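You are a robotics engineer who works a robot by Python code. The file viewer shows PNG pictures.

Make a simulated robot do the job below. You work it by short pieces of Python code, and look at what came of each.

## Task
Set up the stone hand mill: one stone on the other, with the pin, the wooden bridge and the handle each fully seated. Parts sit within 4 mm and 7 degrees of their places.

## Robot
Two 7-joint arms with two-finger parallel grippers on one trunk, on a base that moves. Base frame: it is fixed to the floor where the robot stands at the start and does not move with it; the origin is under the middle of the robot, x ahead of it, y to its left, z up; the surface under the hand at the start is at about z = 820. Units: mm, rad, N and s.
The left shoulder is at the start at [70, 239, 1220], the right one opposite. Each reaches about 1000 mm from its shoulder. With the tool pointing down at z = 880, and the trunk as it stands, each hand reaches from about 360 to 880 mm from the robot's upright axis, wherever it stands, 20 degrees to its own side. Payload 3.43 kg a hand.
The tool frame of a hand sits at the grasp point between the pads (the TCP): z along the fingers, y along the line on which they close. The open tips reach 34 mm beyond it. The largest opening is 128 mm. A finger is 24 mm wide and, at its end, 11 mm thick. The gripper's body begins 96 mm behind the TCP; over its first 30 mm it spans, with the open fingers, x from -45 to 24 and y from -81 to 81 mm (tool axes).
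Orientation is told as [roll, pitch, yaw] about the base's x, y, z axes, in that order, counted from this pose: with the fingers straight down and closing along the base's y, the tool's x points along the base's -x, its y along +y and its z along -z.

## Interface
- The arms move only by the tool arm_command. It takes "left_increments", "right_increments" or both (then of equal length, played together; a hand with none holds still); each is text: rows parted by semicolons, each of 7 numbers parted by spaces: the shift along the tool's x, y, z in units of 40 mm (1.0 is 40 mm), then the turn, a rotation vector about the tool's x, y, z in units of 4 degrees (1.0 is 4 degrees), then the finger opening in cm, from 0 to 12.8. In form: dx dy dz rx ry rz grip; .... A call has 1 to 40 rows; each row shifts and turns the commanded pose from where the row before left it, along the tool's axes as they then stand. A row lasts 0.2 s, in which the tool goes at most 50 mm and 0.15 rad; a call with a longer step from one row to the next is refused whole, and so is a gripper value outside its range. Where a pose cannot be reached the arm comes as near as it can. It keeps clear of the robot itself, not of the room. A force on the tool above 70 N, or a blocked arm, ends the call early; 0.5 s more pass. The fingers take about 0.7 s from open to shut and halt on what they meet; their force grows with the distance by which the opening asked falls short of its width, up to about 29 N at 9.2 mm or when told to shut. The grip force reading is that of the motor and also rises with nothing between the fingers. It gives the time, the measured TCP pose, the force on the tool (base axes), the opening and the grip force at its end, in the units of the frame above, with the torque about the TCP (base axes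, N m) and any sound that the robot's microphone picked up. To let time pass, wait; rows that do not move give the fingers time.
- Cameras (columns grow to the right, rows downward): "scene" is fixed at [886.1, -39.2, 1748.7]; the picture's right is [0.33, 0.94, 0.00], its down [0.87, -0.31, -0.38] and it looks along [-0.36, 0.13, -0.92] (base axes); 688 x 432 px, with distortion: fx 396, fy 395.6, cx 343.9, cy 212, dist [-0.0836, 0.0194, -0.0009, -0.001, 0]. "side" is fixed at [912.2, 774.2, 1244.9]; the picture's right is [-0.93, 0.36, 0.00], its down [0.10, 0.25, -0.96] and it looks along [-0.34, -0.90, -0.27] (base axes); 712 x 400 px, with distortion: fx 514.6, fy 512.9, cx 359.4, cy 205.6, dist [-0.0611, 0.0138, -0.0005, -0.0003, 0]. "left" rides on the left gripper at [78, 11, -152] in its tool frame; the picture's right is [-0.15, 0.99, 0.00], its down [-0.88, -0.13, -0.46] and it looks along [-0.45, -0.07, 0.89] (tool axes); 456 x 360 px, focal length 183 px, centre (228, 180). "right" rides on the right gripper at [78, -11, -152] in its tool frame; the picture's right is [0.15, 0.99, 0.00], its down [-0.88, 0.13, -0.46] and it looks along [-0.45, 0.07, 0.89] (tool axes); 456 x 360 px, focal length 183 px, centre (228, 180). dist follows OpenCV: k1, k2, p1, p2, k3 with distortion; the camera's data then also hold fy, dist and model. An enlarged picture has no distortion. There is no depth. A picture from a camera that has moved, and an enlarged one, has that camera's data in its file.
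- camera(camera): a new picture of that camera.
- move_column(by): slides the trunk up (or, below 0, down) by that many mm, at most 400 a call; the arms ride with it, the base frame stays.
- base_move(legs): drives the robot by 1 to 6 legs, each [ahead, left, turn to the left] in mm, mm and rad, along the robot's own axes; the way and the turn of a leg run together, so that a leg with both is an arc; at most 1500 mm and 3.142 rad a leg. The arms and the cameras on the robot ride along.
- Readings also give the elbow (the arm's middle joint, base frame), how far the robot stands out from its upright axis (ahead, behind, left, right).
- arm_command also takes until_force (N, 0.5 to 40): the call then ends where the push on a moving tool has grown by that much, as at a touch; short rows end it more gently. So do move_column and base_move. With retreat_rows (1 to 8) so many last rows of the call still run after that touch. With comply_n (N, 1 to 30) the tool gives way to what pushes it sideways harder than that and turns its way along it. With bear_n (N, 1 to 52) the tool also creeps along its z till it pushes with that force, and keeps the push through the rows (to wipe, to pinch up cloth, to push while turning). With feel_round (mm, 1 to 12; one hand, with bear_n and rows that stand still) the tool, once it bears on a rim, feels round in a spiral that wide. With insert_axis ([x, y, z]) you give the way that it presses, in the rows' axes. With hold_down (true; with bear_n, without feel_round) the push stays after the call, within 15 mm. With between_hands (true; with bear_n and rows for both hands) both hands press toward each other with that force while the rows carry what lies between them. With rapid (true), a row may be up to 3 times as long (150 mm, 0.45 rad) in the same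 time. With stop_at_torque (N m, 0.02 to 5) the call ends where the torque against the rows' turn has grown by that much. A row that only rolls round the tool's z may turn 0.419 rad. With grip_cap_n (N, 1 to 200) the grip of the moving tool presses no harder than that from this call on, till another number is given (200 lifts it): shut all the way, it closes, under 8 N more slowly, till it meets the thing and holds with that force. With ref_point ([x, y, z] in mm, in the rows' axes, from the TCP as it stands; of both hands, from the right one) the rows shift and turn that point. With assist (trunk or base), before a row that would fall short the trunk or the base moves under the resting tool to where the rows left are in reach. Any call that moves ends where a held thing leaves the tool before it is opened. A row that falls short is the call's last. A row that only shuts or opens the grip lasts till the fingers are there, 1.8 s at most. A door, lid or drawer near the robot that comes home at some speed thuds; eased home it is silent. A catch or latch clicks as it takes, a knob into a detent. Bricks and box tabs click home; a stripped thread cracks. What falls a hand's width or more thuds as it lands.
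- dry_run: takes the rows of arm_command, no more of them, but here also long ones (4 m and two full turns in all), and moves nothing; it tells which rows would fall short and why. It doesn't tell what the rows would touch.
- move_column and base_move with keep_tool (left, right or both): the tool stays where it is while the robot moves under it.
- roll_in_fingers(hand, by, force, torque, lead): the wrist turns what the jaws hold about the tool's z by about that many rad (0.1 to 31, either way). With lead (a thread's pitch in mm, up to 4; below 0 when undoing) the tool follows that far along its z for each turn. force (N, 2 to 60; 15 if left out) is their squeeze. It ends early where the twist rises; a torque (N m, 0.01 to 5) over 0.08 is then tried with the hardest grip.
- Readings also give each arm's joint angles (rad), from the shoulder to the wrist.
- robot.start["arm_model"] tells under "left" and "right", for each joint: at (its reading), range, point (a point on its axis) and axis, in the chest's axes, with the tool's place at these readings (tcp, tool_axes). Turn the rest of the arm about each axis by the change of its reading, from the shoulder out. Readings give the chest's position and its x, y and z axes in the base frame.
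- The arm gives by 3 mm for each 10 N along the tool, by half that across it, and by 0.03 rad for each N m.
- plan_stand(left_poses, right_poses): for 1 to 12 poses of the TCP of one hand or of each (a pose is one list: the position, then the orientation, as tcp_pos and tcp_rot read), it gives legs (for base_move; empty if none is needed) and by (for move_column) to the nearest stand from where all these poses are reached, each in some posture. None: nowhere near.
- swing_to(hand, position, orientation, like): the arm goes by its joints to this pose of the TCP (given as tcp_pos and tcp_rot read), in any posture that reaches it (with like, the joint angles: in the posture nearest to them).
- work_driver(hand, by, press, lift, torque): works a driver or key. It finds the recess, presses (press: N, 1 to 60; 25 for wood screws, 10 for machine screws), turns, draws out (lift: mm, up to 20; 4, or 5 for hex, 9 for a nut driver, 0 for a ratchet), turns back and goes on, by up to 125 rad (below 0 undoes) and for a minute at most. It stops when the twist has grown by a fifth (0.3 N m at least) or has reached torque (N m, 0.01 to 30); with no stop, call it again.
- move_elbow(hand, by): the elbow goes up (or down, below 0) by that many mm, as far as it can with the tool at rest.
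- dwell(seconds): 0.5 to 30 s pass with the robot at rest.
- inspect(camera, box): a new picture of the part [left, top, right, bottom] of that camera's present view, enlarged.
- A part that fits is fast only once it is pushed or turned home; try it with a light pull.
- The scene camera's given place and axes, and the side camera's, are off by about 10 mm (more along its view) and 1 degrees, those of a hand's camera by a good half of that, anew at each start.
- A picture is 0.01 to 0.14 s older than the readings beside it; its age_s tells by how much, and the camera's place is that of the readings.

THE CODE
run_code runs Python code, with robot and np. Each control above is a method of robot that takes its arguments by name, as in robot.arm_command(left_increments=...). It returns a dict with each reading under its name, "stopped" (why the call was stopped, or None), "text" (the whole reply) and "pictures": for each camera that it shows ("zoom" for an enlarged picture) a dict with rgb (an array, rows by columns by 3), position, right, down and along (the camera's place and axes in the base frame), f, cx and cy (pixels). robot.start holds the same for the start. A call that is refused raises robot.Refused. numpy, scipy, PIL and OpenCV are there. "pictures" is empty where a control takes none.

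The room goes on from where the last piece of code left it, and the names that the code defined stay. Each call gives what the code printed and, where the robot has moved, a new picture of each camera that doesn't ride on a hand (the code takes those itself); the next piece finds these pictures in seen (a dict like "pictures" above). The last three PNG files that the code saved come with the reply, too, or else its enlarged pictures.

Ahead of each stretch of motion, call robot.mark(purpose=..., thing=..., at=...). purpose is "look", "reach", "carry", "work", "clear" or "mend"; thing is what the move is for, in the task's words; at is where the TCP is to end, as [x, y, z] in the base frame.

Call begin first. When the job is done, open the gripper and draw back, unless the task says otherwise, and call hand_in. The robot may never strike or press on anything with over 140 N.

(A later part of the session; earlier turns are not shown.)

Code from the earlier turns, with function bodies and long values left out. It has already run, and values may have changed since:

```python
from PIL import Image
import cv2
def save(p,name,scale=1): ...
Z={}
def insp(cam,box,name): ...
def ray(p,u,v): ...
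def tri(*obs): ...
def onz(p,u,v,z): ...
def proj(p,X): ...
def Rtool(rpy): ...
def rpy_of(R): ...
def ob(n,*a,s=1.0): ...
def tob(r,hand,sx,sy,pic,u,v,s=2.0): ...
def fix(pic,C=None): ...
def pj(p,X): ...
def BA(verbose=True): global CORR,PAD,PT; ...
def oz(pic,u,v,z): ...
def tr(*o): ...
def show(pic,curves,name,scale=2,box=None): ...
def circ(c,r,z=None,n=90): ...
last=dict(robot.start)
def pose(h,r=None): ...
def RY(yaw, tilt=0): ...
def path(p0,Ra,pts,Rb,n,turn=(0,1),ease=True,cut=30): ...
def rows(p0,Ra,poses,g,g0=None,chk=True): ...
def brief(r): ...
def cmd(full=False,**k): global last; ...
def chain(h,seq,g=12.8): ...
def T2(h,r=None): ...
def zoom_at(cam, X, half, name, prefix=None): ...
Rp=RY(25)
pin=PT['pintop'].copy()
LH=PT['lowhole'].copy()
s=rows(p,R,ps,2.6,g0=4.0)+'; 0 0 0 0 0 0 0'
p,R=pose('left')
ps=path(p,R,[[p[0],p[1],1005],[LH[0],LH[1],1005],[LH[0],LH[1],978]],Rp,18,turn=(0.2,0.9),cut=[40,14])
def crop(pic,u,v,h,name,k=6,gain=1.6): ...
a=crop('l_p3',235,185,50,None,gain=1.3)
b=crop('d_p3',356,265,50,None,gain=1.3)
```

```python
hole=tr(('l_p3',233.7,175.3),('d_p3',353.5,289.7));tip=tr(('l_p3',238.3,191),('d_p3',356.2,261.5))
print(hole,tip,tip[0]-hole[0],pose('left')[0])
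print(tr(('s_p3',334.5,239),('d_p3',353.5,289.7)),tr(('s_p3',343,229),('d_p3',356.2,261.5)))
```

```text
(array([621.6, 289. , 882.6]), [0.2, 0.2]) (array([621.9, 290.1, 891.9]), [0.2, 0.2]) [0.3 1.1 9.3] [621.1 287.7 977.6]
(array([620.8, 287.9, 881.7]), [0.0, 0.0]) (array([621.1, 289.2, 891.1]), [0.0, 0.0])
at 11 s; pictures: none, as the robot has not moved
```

```python
p,R=pose('left')
g=p+[-0.3,-1.15,0]
robot.mark(purpose='carry',thing='pin',at=[round(g[0]),round(g[1]),938])
ps=[(g+[0,0,-2],R)]+[(g+[0,0,-2-4.5*i],R) for i in range(1,13)]
r=cmd(left_increments=rows(p,R,ps,0),until_force=8,full=True)
```

```text
clock: 13.6
left_tcp_pos: [621.9, 287.7, 939.2]
left_tcp_rot: [0.004, -0.002, 0.434]
left_wrist_force: [-0.4, 0.6, 1.3]
left_wrist_torque: [0.04, 0.06, 0.0]
left_gripper_width: 11.0
left_finger_force: 29.1
left_joint angles: [1.499, 0.82, -1.574, 1.728, -1.634, 1.524, -1.798]
left_elbow: [385.9, 531.6, 1197.0]
right_tcp_pos: [505.0, -130.6, 1190.5]
right_tcp_rot: [-0.002, 0.002, 0.001]
right_wrist_force: [-0.2, 0.3, 0.0]
right_wrist_torque: [0.01, -0.02, -0.01]
right_gripper_width: 128.0
right_finger_force: 0.0
right_joint angles: [1.977, 0.595, -1.508, 1.946, -1.15, 1.71, -1.749]
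right_elbow: [411.7, -452.3, 1370.1]
left joints allow a turn about the tool's z of: [1.047, -4.712]
trunk travel left (down, up): [-700.0, 240.0]
robot x, y, heading: [-3.3, 3.8, -0.001]
stands out: [677.0, 299.0, 605.0, 520.0]
chest position: [4.0, 1.6, 1219.8]
chest axes: [[1.0, 0.0, -0.0041], [0.0, 1.0, -0.0005], [0.0041, 0.0005, 1.0]]
stopped in row 12 (left hand): the force on the tool changed by as much as was asked; the commanded pose now lies on the row's line, as far along as the tool got
at 14 s; pictures: scene, side
```

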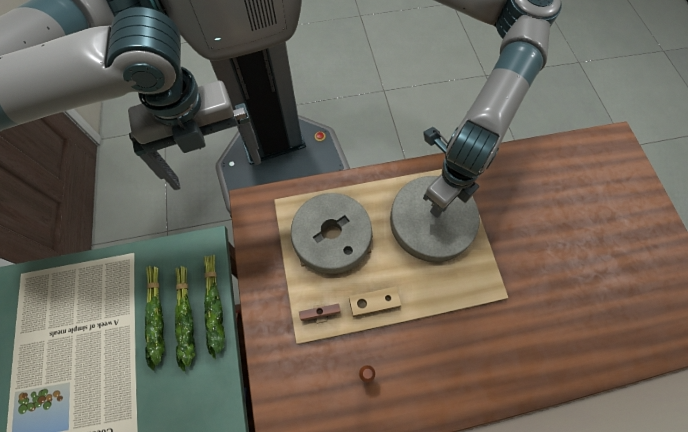

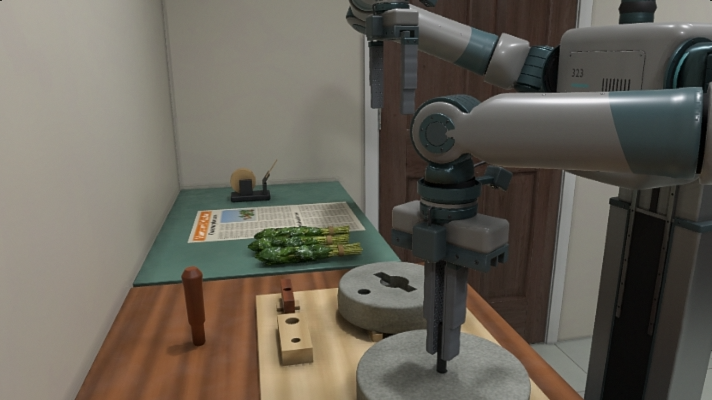

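```python
robot.mark(purpose='work',thing='pin',at=[622,288,938])
r=cmd(left_increments='; '.join(['0 0 0 0 0 0 0']*5),bear_n=20,full=True)
zoom_at('side',LH+[0,0,28],75,'d_p4')
zoom_at('left',pose('left')[0],45,'l_p4')
```

```text
clock: 14.8
left_tcp_pos: [621.5, 287.6, 939.1]
left_tcp_rot: [0.0, -0.006, 0.436]
left_wrist_force: [-1.2, 1.7, 19.7]
left_mean force: [-1.03, 1.67, 13.98]
left_wrist_torque: [0.24, 0.13, 0.01]
left_gripper_width: 11.0
left_finger_force: 28.4
left_joint angles: [1.496, 0.82, -1.573, 1.726, -1.639, 1.518, -1.799]
left_elbow: [384.0, 530.9, 1195.3]
right_tcp_pos: [504.2, -132.6, 1191.0]
right_tcp_rot: [0.0, 0.002, 0.001]
right_wrist_force: [-1.1, -0.2, -0.1]
right_mean force: [0.03, -0.12, -0.08]
right_wrist_torque: [0.0, -0.01, 0.03]
right_gripper_width: 128.0
right_finger_force: 0.1
right_joint angles: [1.974, 0.595, -1.51, 1.944, -1.152, 1.71, -1.752]
right_elbow: [413.2, -452.3, 1367.0]
left joints allow a turn about the tool's z of: [1.047, -4.712]
trunk travel left (down, up): [-700.0, 240.0]
robot x, y, heading: [-3.3, 3.8, -0.001]
stands out: [675.0, 299.0, 604.0, 521.0]
chest position: [2.5, -0.0, 1219.6]
chest axes: [[1.0, 0.0001, -0.0023], [-0.0001, 1.0, 0.0], [0.0023, 0.0, 1.0]]
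d_p4 f 2332.7 target at [356.9 196.6]
l_p4 f 928.4 target at [229.2 184.8]
at 15 s; pictures: scene, side, d_p4.png, l_p4.png
```

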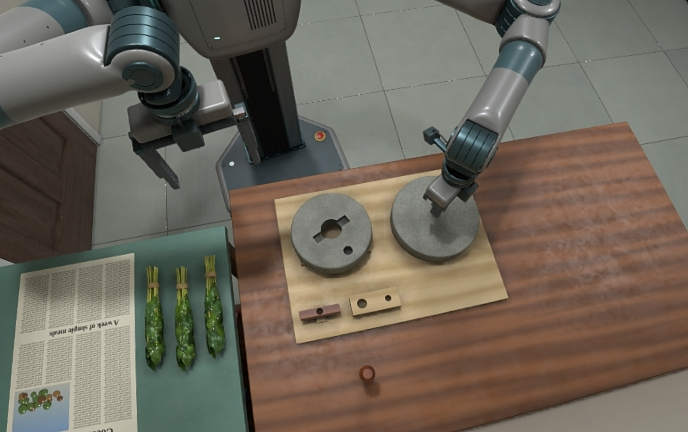

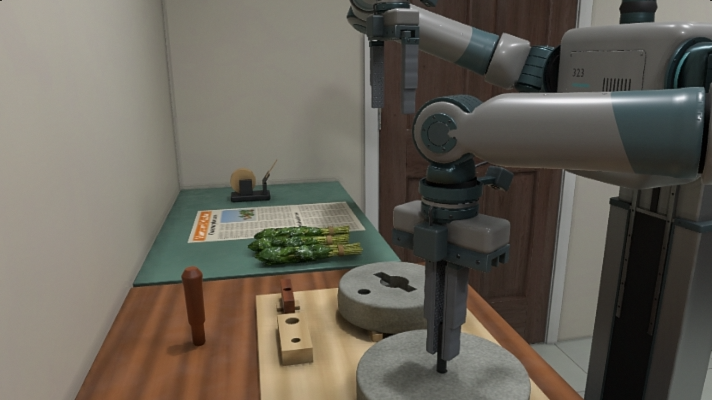

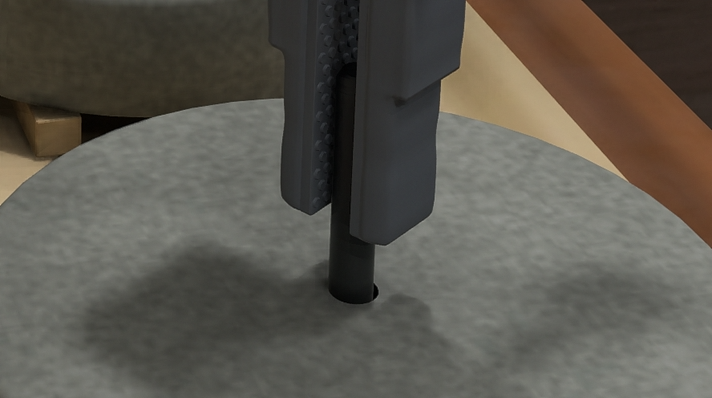

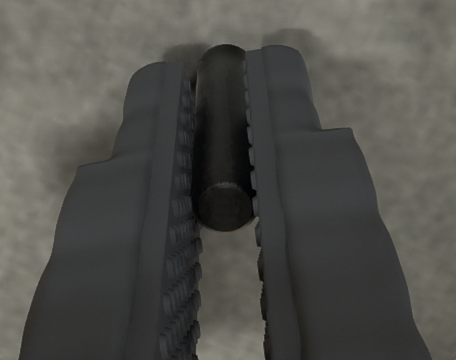

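```python
UC=np.mean([PT['sl%d'%i] for i in range(1,5)],0);print(UC)
p,R=pose('left')
robot.mark(purpose='clear',thing='pin',at=[round(p[0]),round(p[1]),1000])
ps=path(p,R,[[p[0],p[1],1000]],R,4)
r=cmd(left_increments='0 0 0 0 0 0 4.0; '+rows(p,R,ps,7.0,g0=4.0))
RL=RY(90,-30);RR=RY(-90,-30)
gz=882.5
pl,Rl=pose('left');pr,Rr=pose('right')
n=20
psl=path(pl,Rl,[[UC[0]+5,UC[1]+135,1005],[UC[0],UC[1]+108,gz]],RL,n,turn=(0.05,0.8),cut=70)
psr=path(pr,Rr,[[UC[0],UC[1]-135,980],[UC[0],UC[1]-108,gz]],RR,n,turn=(0,0.85),cut=70)
sl=rows(pl,Rl,psl,12.8,g0=7.0);sr=rows(pr,Rr,psr,12.8)
print(robot.dry_run(left_increments=sl,right_increments=sr)['text'])
# clearance of the left hand's corners from pin and stones along the path
def handpts(p,R,w):
    P=[]
    for sy in (-1,1):
        for x in (-12,12):
            for y in (w/2,w/2+11):
                for z in (34,10,-20,-50,-80): P.append([x,sy*(y+(6 if z<0 and y>w/2 else 0)),z])
    for x in (-45,-10,24):
        for y in np.linspace(-81,81,7):
            for z in (-96,-126): P.append([x,y,z])
    return p+np.array(P)@R.T
def cyl_d(P,c,r,z0,z1):
    dr=np.linalg.norm(P[:,:2]-np.array(c[:2]),axis=1)-r;dz=np.maximum(P[:,2]-z1,z0-P[:,2])
    return float(np.min(np.where((dr>0)&(dz>0),np.hypot(dr,dz),np.maximum(dr,dz))))
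for nm,ps_ in (('L',psl),('R',psr)):
    print(nm,[(round(cyl_d(handpts(a,b,128),LH,6,881,946)),round(cyl_d(handpts(a,b,128),LH,105,830,882)),round(cyl_d(handpts(a,b,128),UC,96,846,891))) for a,b in ps_])
```

```text
[573.78663567  42.34134714 890.96223915]
stopped: None clock 16.4
left [621.6, 287.4, 989.3] [-0.002, -0.006, 0.436] F [-0.2, -0.2, 0.4] T [0.0, 0.03, -0.01] w 70.1 gf 0.0 q [1.564, 0.827, -1.534, 1.742, -1.58, 1.597, -1.792] elb [385.4, 534.8, 1217.7]
right [505.0, -131.9, 1190.5] [-0.002, 0.002, 0.001] F [0.0, -0.2, 0.2] T [0.02, 0.03, 0.01] w 128.0 gf 0.1 q [1.977, 0.595, -1.508, 1.946, -1.15, 1.71, -1.749] elb [411.2, -451.4, 1367.4]
every row is in reach
L [(58, 73, 109), (53, 74, 105), (47, 74, 100), (42, 74, 96), (43, 74, 93), (50, 75, 91), (63, 74, 89), (78, 72, 85), (94, 67, 79), (107, 62, 71), (108, 59, 61), (96, 58, 50), (82, 48, 38), (66, 38, 26), (52, 32, 15), (46, 26, 11), (44, 25, 9), (42, 23, 8), (39, 19, 7), (38, 18, 7)]
R [(410, 372, 263), (404, 365, 256), (395, 355, 245), (385, 341, 230), (373, 327, 213), (360, 311, 194), (350, 296, 176), (341, 283, 157), (334, 271, 138), (330, 261, 119), (327, 252, 101), (326, 246, 82), (327, 241, 64), (330, 238, 49), (333, 236, 31), (332, 233, 17), (327, 228, 12), (324, 225, 9), (322, 222, 8), (321, 222, 7)]
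at 16 s; pictures: scene, side
```

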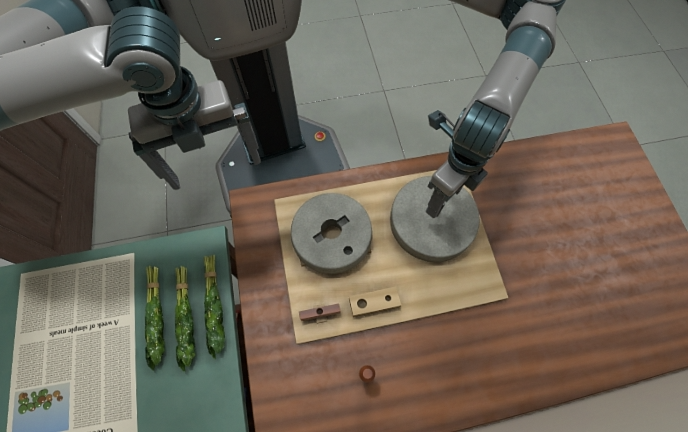

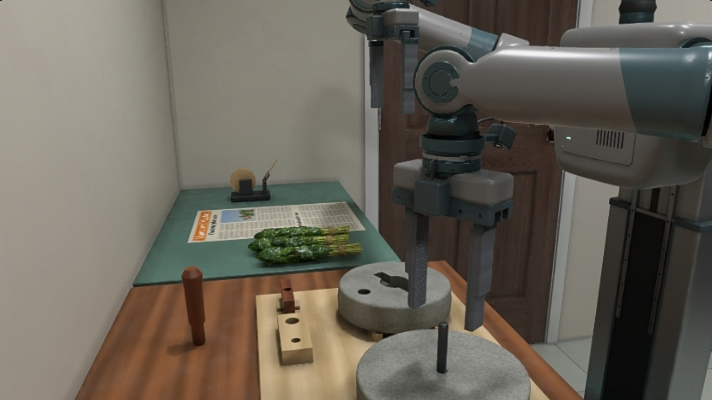

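```python
zoom_at('side',LH+[0,0,35],75,'d_p5')
zoom_at('left',LH+[0,0,35],45,'l_p5')
robot.mark(purpose='reach',thing='upper stone',at=[round(UC[0]),round(UC[1]+98),round(gz)])
r=cmd(left_increments=sl,right_increments=sr)
r6=last
for c in ['left','right']:
    rr=robot.camera(camera=c);Z[c[0]+'_full6']=rr['pictures'][c]
Image.fromarray(cv2.resize(np.hstack([Z['l_full6']['rgb'],Z['r_full6']['rgb']]).astype(np.uint8),None,fx=1.7,fy=1.7,interpolation=cv2.INTER_CUBIC)).save('a.png')
```

```text
d_p5 f 2335.0 target at [353.6 196.2]
l_p5 f 928.4 target at [232.3 183.2]
stopped: None clock 21.6
left [573.7, 149.9, 883.5] [0.001, 0.528, 1.572] F [-0.5, 0.6, 0.1] T [-0.01, 0.01, 0.03] w 127.7 gf 0.1 q [1.257, 0.841, -1.484, 1.855, -1.506, 1.045, -0.649] elb [365.4, 537.1, 1125.8]
right [573.1, -64.6, 884.1] [-0.002, 0.522, -1.569] F [-0.3, 0.0, -0.3] T [-0.02, -0.03, 0.02] w 128.0 gf 0.1 q [1.445, 0.665, -1.749, 1.848, -1.51, 0.871, -0.468] elb [424.0, -482.2, 1165.9]
at 22 s; pictures: scene, side, d_p5.png, l_p5.png, a.png
```

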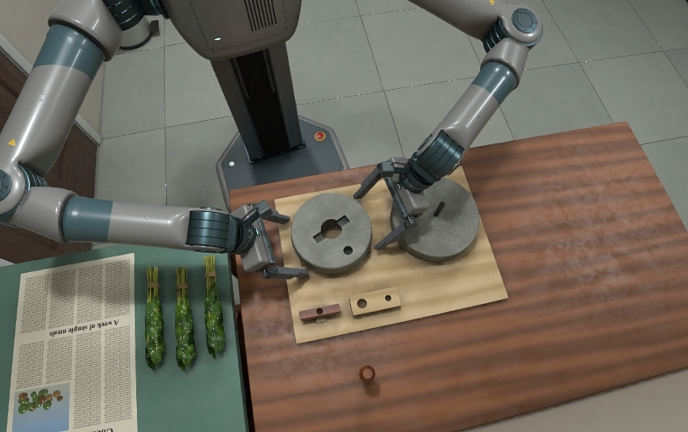

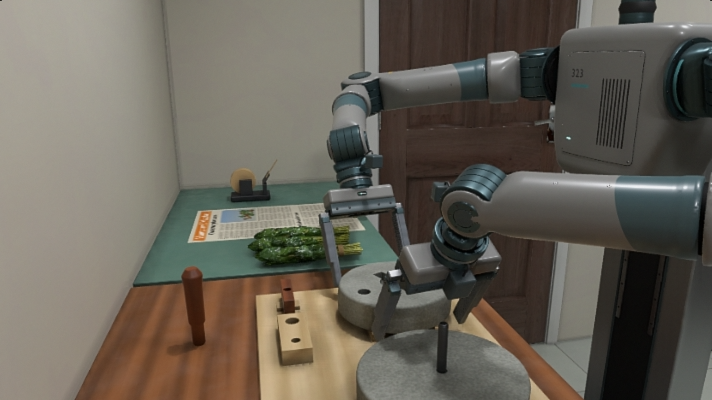

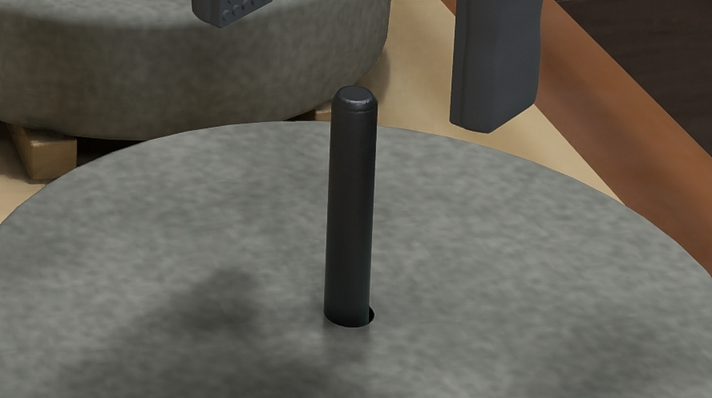

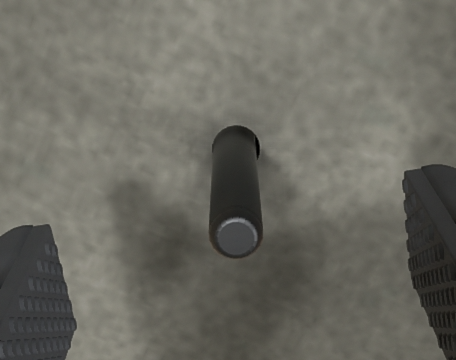

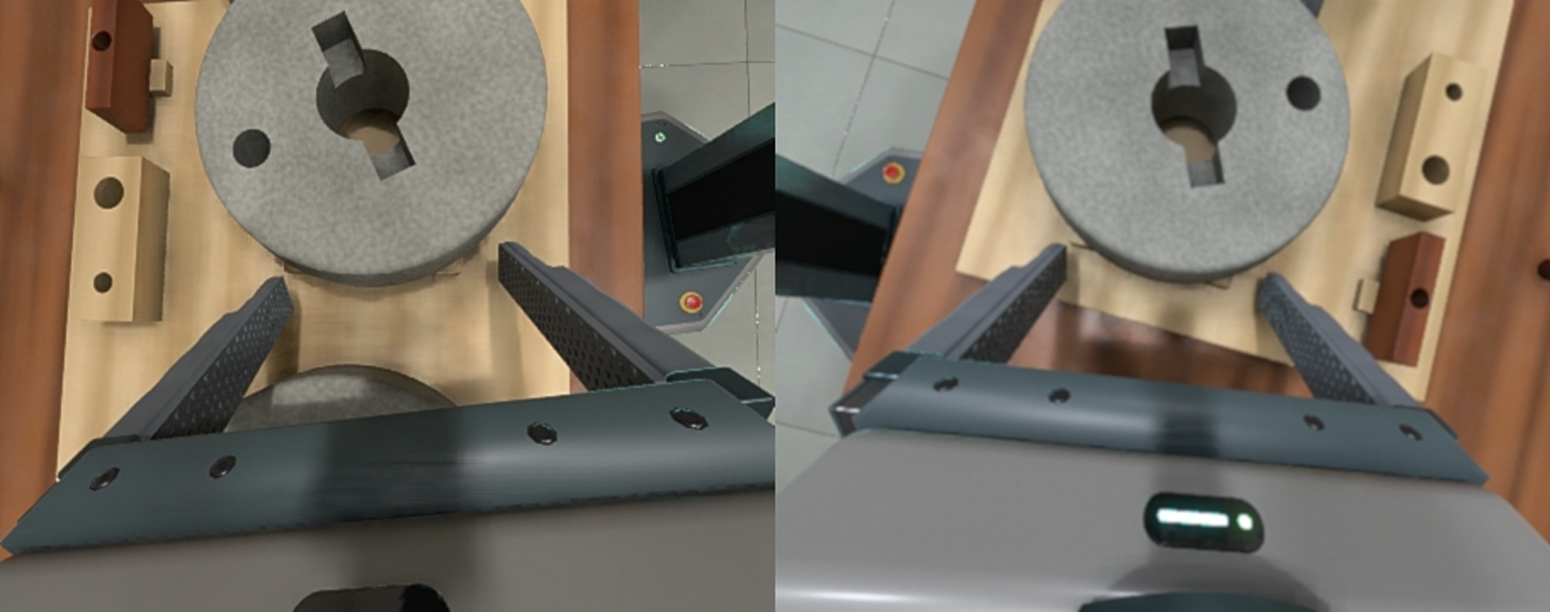

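```python
zoom_at('left',UC+[15,0,0],90,'l_6')
zoom_at('right',UC+[15,0,0],90,'r_6')
for pic in ['l_6','r_6']:
    print(pic,{n:pj(fix(pic),PT[n]).round(1) for n in ['sl1','sl2','sl3','sl4','hhole']})
Image.fromarray(cv2.resize(Z['l_6']['rgb'].astype(np.uint8),None,fx=2,fy=2,interpolation=cv2.INTER_CUBIC)).save('l_6.png')
Image.fromarray(cv2.resize(Z['r_6']['rgb'].astype(np.uint8),None,fx=2,fy=2,interpolation=cv2.INTER_CUBIC)).save('r_6.png')
print(tr(('l_p5',236.5,236),('d_p5',353,93)))
```

```text
l_6 f 464.2 target at [229.1 143.6]
r_6 f 464.2 target at [230.4 155.6]
l_6 {'sl1': array([350.5, 241. ]), 'sl2': array([299.3, 264.8]), 'sl3': array([245.5,  11.1]), 'sl4': array([196. ,  35.9]), 'hhole': array([107.3, 216.1])}
r_6 {'sl1': array([146.5,  32.4]), 'sl2': array([195.8,  28.4]), 'sl3': array([185.2, 272.3]), 'sl4': array([236.3, 266. ]), 'hhole': array([353.8, 131.4])}
(array([622.6, 288.9, 947.4]), [0.4, 0.4])
at 22 s; pictures: l_6.png, r_6.png
```

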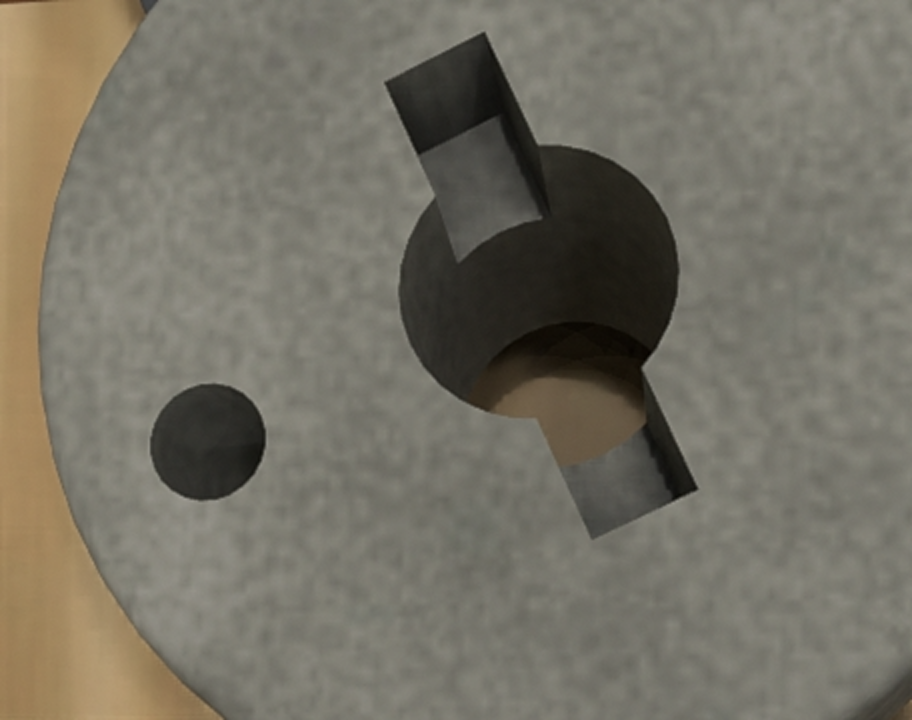

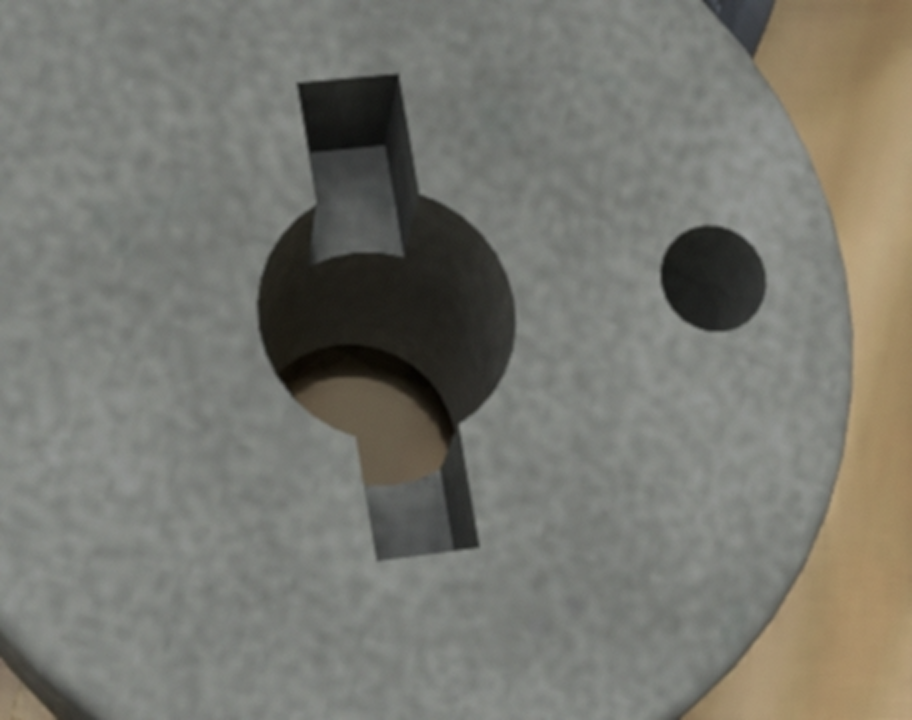

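```python
ob('sl1',('l_6',697/2,489/2),('r_6',298/2,83/2))
ob('sl2',('l_6',592/2,539/2),('r_6',399/2,74/2))
ob('sl3',('l_6',485/2,32/2),('r_6',378/2,560/2))
ob('sl4',('l_6',385/2,82/2),('r_6',480/2,546/2))
ob('hhole',('l_6',208/2,441.5/2),('r_6',713.5/2,278/2))
BA()
UC=np.mean([PT['sl%d'%i] for i in range(1,5)],0);print('UC',UC)
for d in (14,16,18): print(d,pj(fix('l_6'),PT['sl3']-[0,0,d])*2,pj(fix('r_6'),PT['sl2']-[0,0,d])*2)
```

```text
cost 62.27516378563303 pad [11.54  0.86 37.4 ]
s [-1.   3.1 10. ] [0.57 0.22 0.62]
d [ 4.7  0.9 12.9] [ 0.18 -0.49  0.26]
l [-0.   0.7 12.8] [-0.1  -0.53  0.15]
r [-3.2  3.5 -0.4] [-0.24  0.1   0.11]
bc1 [427.7 -61.1 827.8] [0.8 0.9 0.7]
bc2 [502.1 431.4 827.7] [0.7 0.9 0.7]
bc3 [856.8 377.9 827.7] [1.4 1.3 0.7]
bc4 [ 782.5 -114.5  827.7] [0.3 0.5 0.6]
bhole [738.  -43.1 863.9] [0.2 0.3 0.5]
blk1 [786.1 131.2 852.4] [0.4 0.4 0.6]
blk2 [743.3 137.7 852.4] [0.4 0.4 0.6]
blkhole [752.3  50.9 852.5] [0.3 0.3 0.6]
br1 [722.8 -85.4 863.8] [0.4 0.4 0.6]
br2 [735.8   2.2 863.8] [0.4 0.4 0.6]
br3 [ 7.531e+02 -7.000e-01  8.639e+02] [0.3 0.4 0.6]
br4 [739.7 -87.9 863.8] [0.4 0.4 0.6]
hhole [635.8  60.4 887.6] [0.2 0.2 0.5]
htop [893.2   4.  944. ] [0.3 0.3 0.6]
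lowhole [621.3 287.8 878.3] [0.3 0.4 0.6]
pinbase [761.  110.2 852.5] [0.3 0.3 0.6]
pintop [761.1 110.3 922.7] [0.2 0.2 0.5]
sl1 [552.5  83.3 887.3] [0.2 0.3 0.4]
sl2 [570.8  88.8 887.4] [0.2 0.3 0.5]
sl3 [578.3  -4.6 887.5] [0.2 0.2 0.4]
sl4 [596.9   0.9 887.5] [0.2 0.2 0.4]
[('sl1', 'l_up', array([-2.2, -0.2])), ('blk1', 's_small', array([-0.1, -1.9])), ('hhole', 'l_p1hh', array([-2.4,  3.8])), ('blk2', 'l_p1', array([-0.1,  2. ])), ('br3', 'l_p1br', array([-2.3,  1.1])), ((1, -1), 'l_f1', array([ 0.4, -3. ])), ((-1, -1), 'l_f1', array([-0.7, -4. ])), ((1, 1), 'l_f2', array([ 1.5, -2. ])), ((1, -1), 'r_f1', array([4.7, 1.4])), ((-1, -1), 'r_f1', array([ 2.1, -0.4])), ((-1, -1), 's_rf', array([0.2, 2. ])), ((1, -1), 's_rf', array([-2.4, -4.7])), ((-1, -1), 'd_rf', array([ 1.9, -0.6])), ((1, -1), 'l_p1', array([-3.9, -0.7])), ((1, 1), 'l_p1', array([-3.7,  0.5])), ((1, -1), 'd_br', array([ 1.6, -2.2]))]
UC [574.62505734  42.10963203 887.42721763]
14 [502.81917753 104.09010583] [384.87376227 137.12830164]
16 [504.91641278 113.56021232] [383.20134678 145.60624698]
18 [506.96755996 122.82220718] [381.56343904 153.90926282]
at 22 s; pictures: none, as the robot has not moved
```

```python
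robot.mark(purpose='reach',thing='upper stone',at=[round(UC[0]),round(UC[1]+99),883])
pl,Rl=pose('left');pr,Rr=pose('right')
def refp(mid):
    pr,Rr=pose('right');return [float(x) for x in (Rr.T@(np.array(mid)-pr)).round(1)]
d=np.array([1.2,-0.3,-1.0])
psl=[(pl+d,Rl)]*10;psr=[(pr+d,Rr)]*10
r=cmd(left_increments=rows(pl,Rl,psl,12.8),right_increments=rows(pr,Rr,psr,12.8),between_hands=True,bear_n=45,ref_point=refp(UC-[0,0,22]),full=True)
zoom_at('scene',UC,100,'s_7')
zoom_at('side',UC-[0,0,15],100,'d_7')
```

```text
clock: 23.7
left_tcp_pos: [575.9, 138.3, 882.6]
left_tcp_rot: [0.002, 0.48, 1.573]
left_wrist_force: [-5.3, 44.0, 5.0]
left_mean force: [-3.39, 29.67, 2.51]
left_wrist_torque: [0.9, -0.09, -0.35]
left_gripper_width: 128.3
left_finger_force: 0.5
left_joint angles: [1.276, 0.796, -1.497, 1.848, -1.546, 1.084, -0.59]
left_elbow: [380.4, 523.2, 1125.1]
right_tcp_pos: [574.7, -52.9, 884.2]
right_tcp_rot: [-0.003, 0.479, -1.568]
right_wrist_force: [-3.0, -46.0, 5.0]
right_mean force: [-1.89, -30.06, 3.58]
right_wrist_torque: [-0.97, 0.05, 0.54]
right_gripper_width: 128.0
right_finger_force: 0.0
right_joint angles: [1.457, 0.616, -1.754, 1.826, -1.527, 0.909, -0.428]
right_elbow: [435.7, -459.1, 1171.8]
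left joints allow a turn about the tool's z of: [2.269, -3.491]
right joints allow a turn about the tool's z of: [4.014, -2.443]
trunk travel left (down, up): [-700.0, 240.0]
robot x, y, heading: [-3.4, 3.8, -0.001]
stands out: [657.0, 299.0, 597.0, 535.0]
chest position: [2.8, -1.3, 1218.7]
chest axes: [[1.0, 0.0, -0.0024], [0.0, 1.0, -0.0002], [0.0024, 0.0002, 1.0]]
s_7 f 1349.9 target at [345.6 217.6]
d_7 f 1783.2 target at [355.4 198.1]
at 24 s; pictures: scene, side, s_7.png, d_7.png
```

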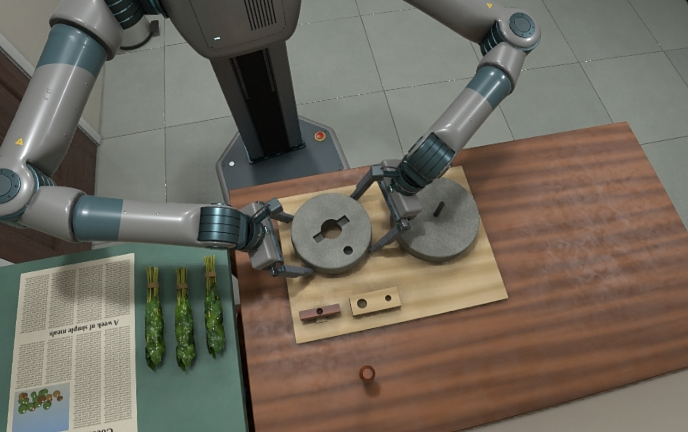

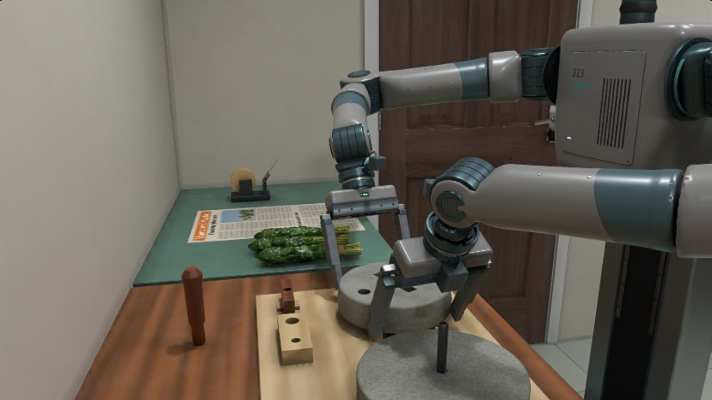

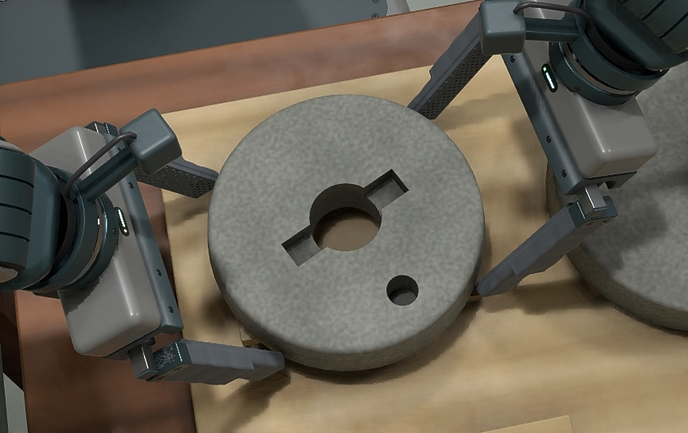

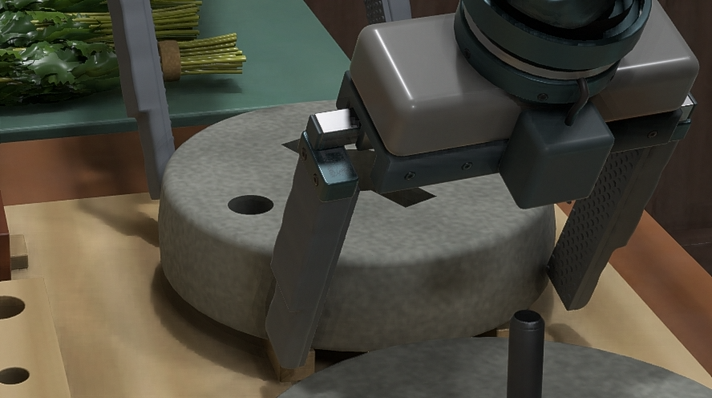

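```python
def both(disp_pts,n,cut=30,bear=45,ease=True,extra=0,**k):
    pl,Rl=pose('left');pr,Rr=pose('right')
    ps=path(np.zeros(3),np.eye(3),disp_pts,np.eye(3),n,cut=cut,ease=ease)
    ps=ps+[ps[-1]]*extra
    sl=rows(pl,Rl,[(pl+a,Rl) for a,_ in ps],12.8);sr=rows(pr,Rr,[(pr+a,Rr) for a,_ in ps],12.8)
    return cmd(left_increments=sl,right_increments=sr,between_hands=True,bear_n=bear,ref_point=refp((pl+pr)/2-[0,0,18]),**k)
r7=last
zoom_at('left',UC+[15,0,0],90,'l_7')
robot.mark(purpose='carry',thing='upper stone',at=[round(LH[0]),round(LH[1]+96),920])
r=both([[0,0,25]],7,extra=2,full=True)
r8=last
zoom_at('left',UC+[15,0,18],90,'l_8')
zoom_at('side',UC-[0,0,15],100,'d_8')
```

```text
l_7 f 464.2 target at [228.7 176.7]
clock: 25.7
left_tcp_pos: [577.4, 138.2, 900.6]
left_tcp_rot: [0.009, 0.459, 1.571]
left_wrist_force: [0.5, 44.2, -14.9]
left_mean force: [-0.14, 44.33, -13.78]
left_wrist_torque: [1.48, -0.09, -0.51]
left_gripper_width: 128.3
left_finger_force: 0.6
left_joint angles: [1.309, 0.794, -1.489, 1.869, -1.538, 1.126, -0.56]
left_elbow: [382.2, 522.4, 1138.1]
right_tcp_pos: [576.3, -51.8, 898.2]
right_tcp_rot: [-0.012, 0.456, -1.574]
right_wrist_force: [0.9, -44.1, -15.1]
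right_mean force: [0.76, -44.55, -15.14]
right_wrist_torque: [-1.49, 0.07, 0.42]
right_gripper_width: 128.1
right_finger_force: 0.5
right_joint angles: [1.491, 0.613, -1.749, 1.848, -1.524, 0.948, -0.387]
right_elbow: [435.0, -458.7, 1184.8]
left joints allow a turn about the tool's z of: [2.443, -3.491]
right joints allow a turn about the tool's z of: [4.014, -2.443]
trunk travel left (down, up): [-700.0, 240.0]
robot x, y, heading: [-3.3, 3.8, -0.001]
stands out: [659.0, 299.0, 596.0, 532.0]
chest position: [7.8, 0.5, 1218.2]
chest axes: [[1.0, 0.0, -0.0068], [0.0, 1.0, -0.0005], [0.0068, 0.0005, 1.0]]
l_8 f 464.2 target at [229.7 169.1]
d_8 f 1783.2 target at [355.4 198.1]
at 26 s; pictures: scene, side, l_7.png, l_8.png, d_8.png
```

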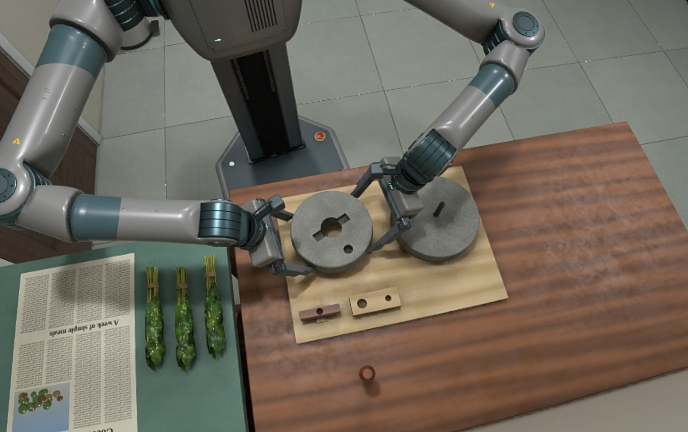

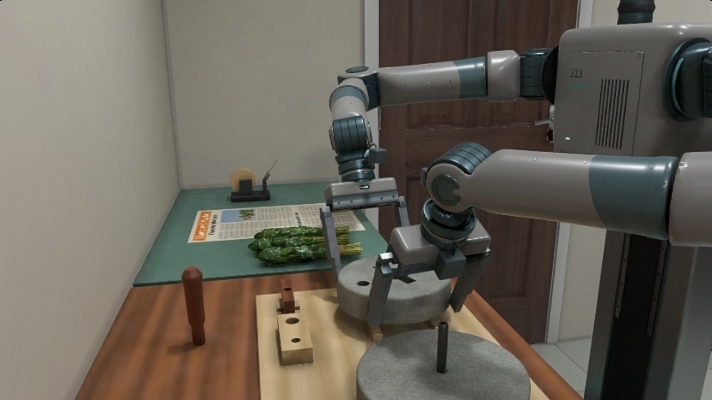

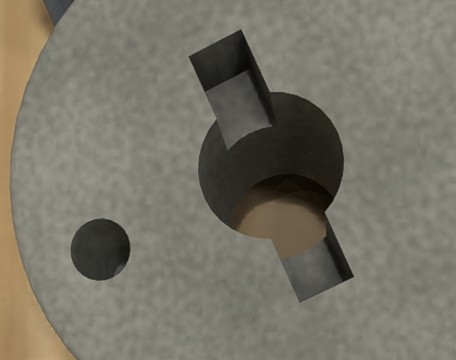

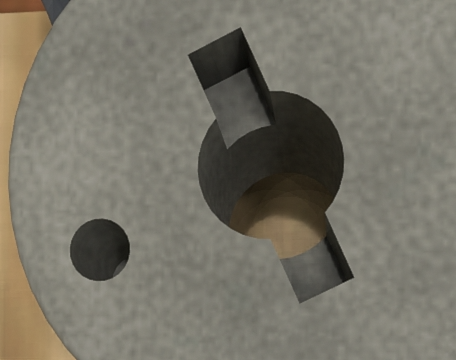

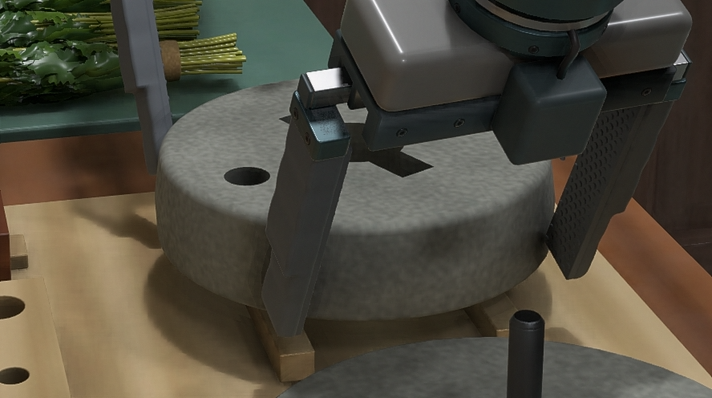

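```python
LH=PT['lowhole'].copy()
print(tr(('l_8',100,249.5),('d_8',246.5,176)),PT['hhole'])
hh8=tr(('l_8',100,249.5),('d_8',246.5,176))[0]
C8=UC+(hh8-PT['hhole']);print('centre now',C8)
dx,dy=(LH-C8)[:2];bot=C8[2]-45
up=966-bot;dn=LH[2]+9-bot
pts=[[0,0,up],[dx,dy,up],[dx,dy,dn]]
n=30
ps=path(np.zeros(3),np.eye(3),pts,np.eye(3),n,cut=[45,18])
pl,Rl=pose('left');pr,Rr=pose('right')
def stonepts(c):
    return np.vstack([circ(c,r_,c[2]-45,120) for r_ in (24.4,30,36,42,50,58,66,74,82,90,95)]+[circ(c,24.4,c[2]-z) for z in (0,15,30)])
print([(round(cyl_d(handpts(pl+a,Rl,128),LH,6,878,945)),round(cyl_d(stonepts(C8+a),LH,6,878,945))) for a,_ in ps])
sl=rows(pl,Rl,[(pl+a,Rl) for a,_ in ps],12.8);sr=rows(pr,Rr,[(pr+a,Rr) for a,_ in ps],12.8)
dr=robot.dry_run(left_increments=sl,right_increments=sr)['text'];print(dr,pts)
```

```text
(array([637.8,  59.4, 901.9]), [0.6, 0.6]) [635.75220296  60.37111053 887.58542474]
centre now [576.67285438  41.1385215  901.74179289]
[(66, 151), (68, 150), (71, 150), (77, 150), (85, 150), (96, 150), (109, 150), (122, 146), (131, 137), (122, 123), (109, 106), (95, 89), (82, 72), (69, 56), (59, 40), (52, 27), (50, 21), (53, 21), (61, 21), (67, 21), (76, 21), (87, 21), (94, 20), (91, 18), (90, 18), (90, 18), (90, 18), (90, 18), (90, 18), (90, 18)]
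every row is in reach [[0, 0, np.float64(109.25820711375718)], [np.float64(44.59503645767461), np.float64(246.65742920953625), np.float64(109.25820711375718)], [np.float64(44.59503645767461), np.float64(246.65742920953625), np.float64(30.548797400688272)]]
at 26 s; pictures: scene, side
```

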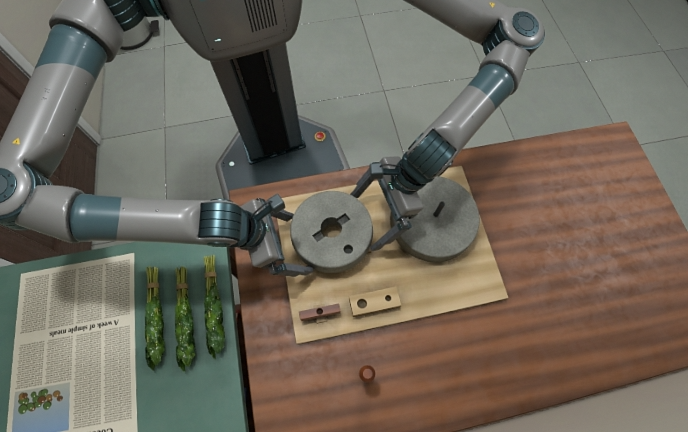

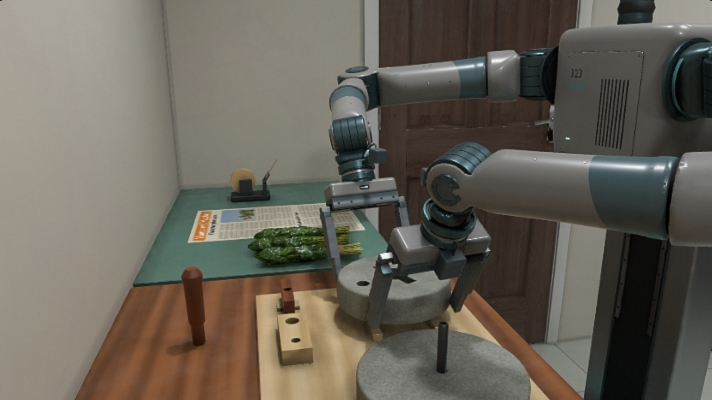

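```python
r=both([[0,0,up],[dx,dy,up],[dx,dy,up-9]],25,cut=[50,8])
r9=last
C9=C8+[dx,dy,up-9]
zoom_at('scene',C9,100,'s_9')
zoom_at('left',C9+[15,0,0],90,'l_9')
zoom_at('side',C9-[0,0,40],110,'d_9')
```

```text
stopped: None clock 31.3
left [618.5, 326.3, 1000.0] [0.002, 0.527, 1.573] F [0.3, -0.6, 0.3] T [0.0, 0.0, -0.02] w 128.1 gf 0.1 q [1.361, 1.037, -1.29, 1.614, -1.227, 1.393, -1.03] elb [309.0, 591.4, 1178.8]
right [619.2, 253.3, 1014.9] [0.0, 0.523, -1.576] F [0.5, -0.8, -1.0] T [0.02, 0.01, -0.02] w 128.0 gf 0.0 q [1.592, -0.052, -1.59, 1.264, -1.403, 1.049, -0.293] elb [496.3, -183.9, 1225.1]
s_9 f 1325.5 target at [338.9 219.1]
l_9 f 464.2 target at [229.6 181.8]
d_9 f 1611.5 target at [354.7 195.7]
at 31 s; pictures: scene, side, s_9.png, l_9.png, d_9.png
```

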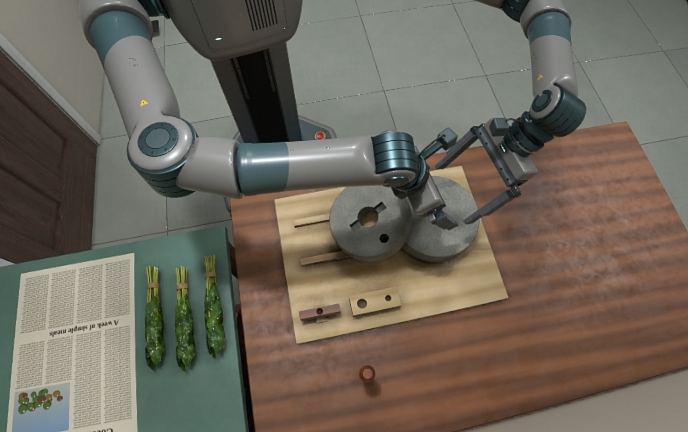

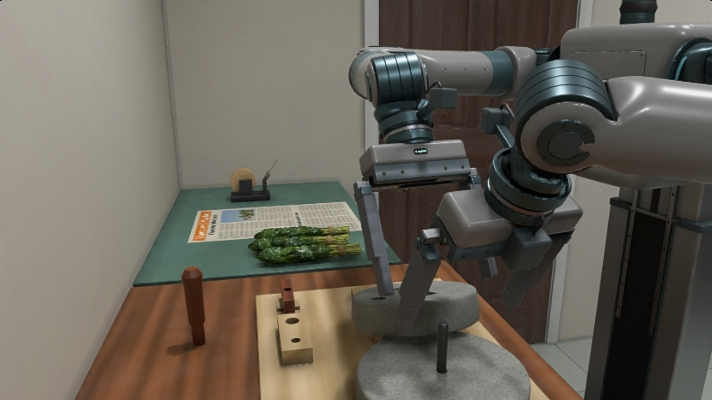

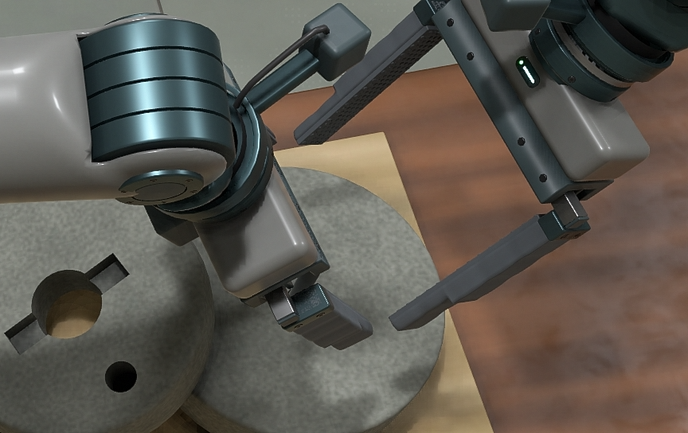

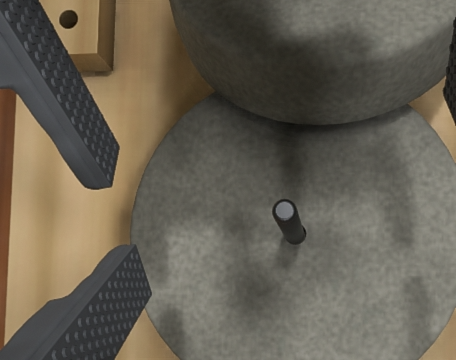

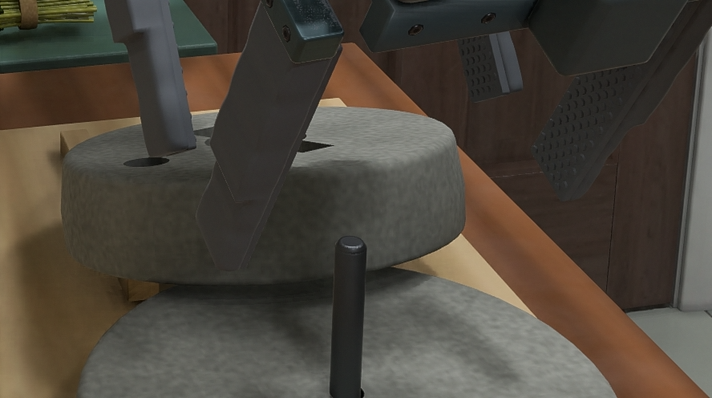

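```python
print(r9['text'])
insp('scene',[280,165,490,300],'s_10')
insp('side',[330,255,520,380],'d_10')
for c in ['left','right']:
    rr=robot.camera(camera=c);Z[c[0]+'_full10']=rr['pictures'][c]
Image.fromarray(cv2.resize(np.hstack([Z['l_full10']['rgb'],Z['r_full10']['rgb']]).astype(np.uint8),None,fx=1.7,fy=1.7,interpolation=cv2.INTER_CUBIC)).save('a.png')
```

```text
clock: 31.3
left_tcp_pos: [618.5, 326.3, 1000.0]
left_tcp_rot: [0.002, 0.527, 1.573]
left_wrist_force: [0.3, -0.6, 0.3]
left_wrist_torque: [0.0, 0.0, -0.02]
left_gripper_width: 128.1
left_finger_force: 0.1
left_joint angles: [1.361, 1.037, -1.29, 1.614, -1.227, 1.393, -1.03]
left_elbow: [309.0, 591.4, 1178.8]
right_tcp_pos: [619.2, 253.3, 1014.9]
right_tcp_rot: [0.0, 0.523, -1.576]
right_wrist_force: [0.5, -0.8, -1.0]
right_wrist_torque: [0.02, 0.01, -0.02]
right_gripper_width: 128.0
right_finger_force: 0.0
right_joint angles: [1.592, -0.052, -1.59, 1.264, -1.403, 1.049, -0.293]
right_elbow: [496.3, -183.9, 1225.1]
left joints allow a turn about the tool's z of: [1.92, -4.189]
right joints allow a turn about the tool's z of: [4.189, -2.618]
trunk travel left (down, up): [-700.0, 240.0]
robot x, y, heading: [-3.3, 3.8, -0.001]
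stands out: [700.0, 299.0, 673.0, 300.0]
chest position: [5.9, 4.1, 1218.6]
chest axes: [[1.0, 0.0, -0.0044], [0.0, 1.0, -0.0022], [0.0044, 0.0022, 1.0]]
s_10 (433, 688, 3) {'position': array([ 886.1,  -39.2, 1748.7]), 'right': array([0.332 , 0.9433, 0.    ]), 'down': array([ 0.8716, -0.3068, -0.3825]), 'along': array([-0.3608,  0.127 , -0.924 ]), 'f': 1250.7, 'cx': 210.8, 'cy': 150.2, 'age_s': 0.118}
d_10 (398, 712, 3) {'position': array([ 912.2,  774.2, 1244.9]), 'right': array([-0.9346,  0.3556,  0.    ]), 'down': array([ 0.0965,  0.2537, -0.9625]), 'along': array([-0.3423, -0.8995, -0.2714]), 'f': 1601.8, 'cx': 148.6, 'cy': -154.4, 'age_s': 0.065}
at 31 s; pictures: s_10.png, d_10.png, a.png
```

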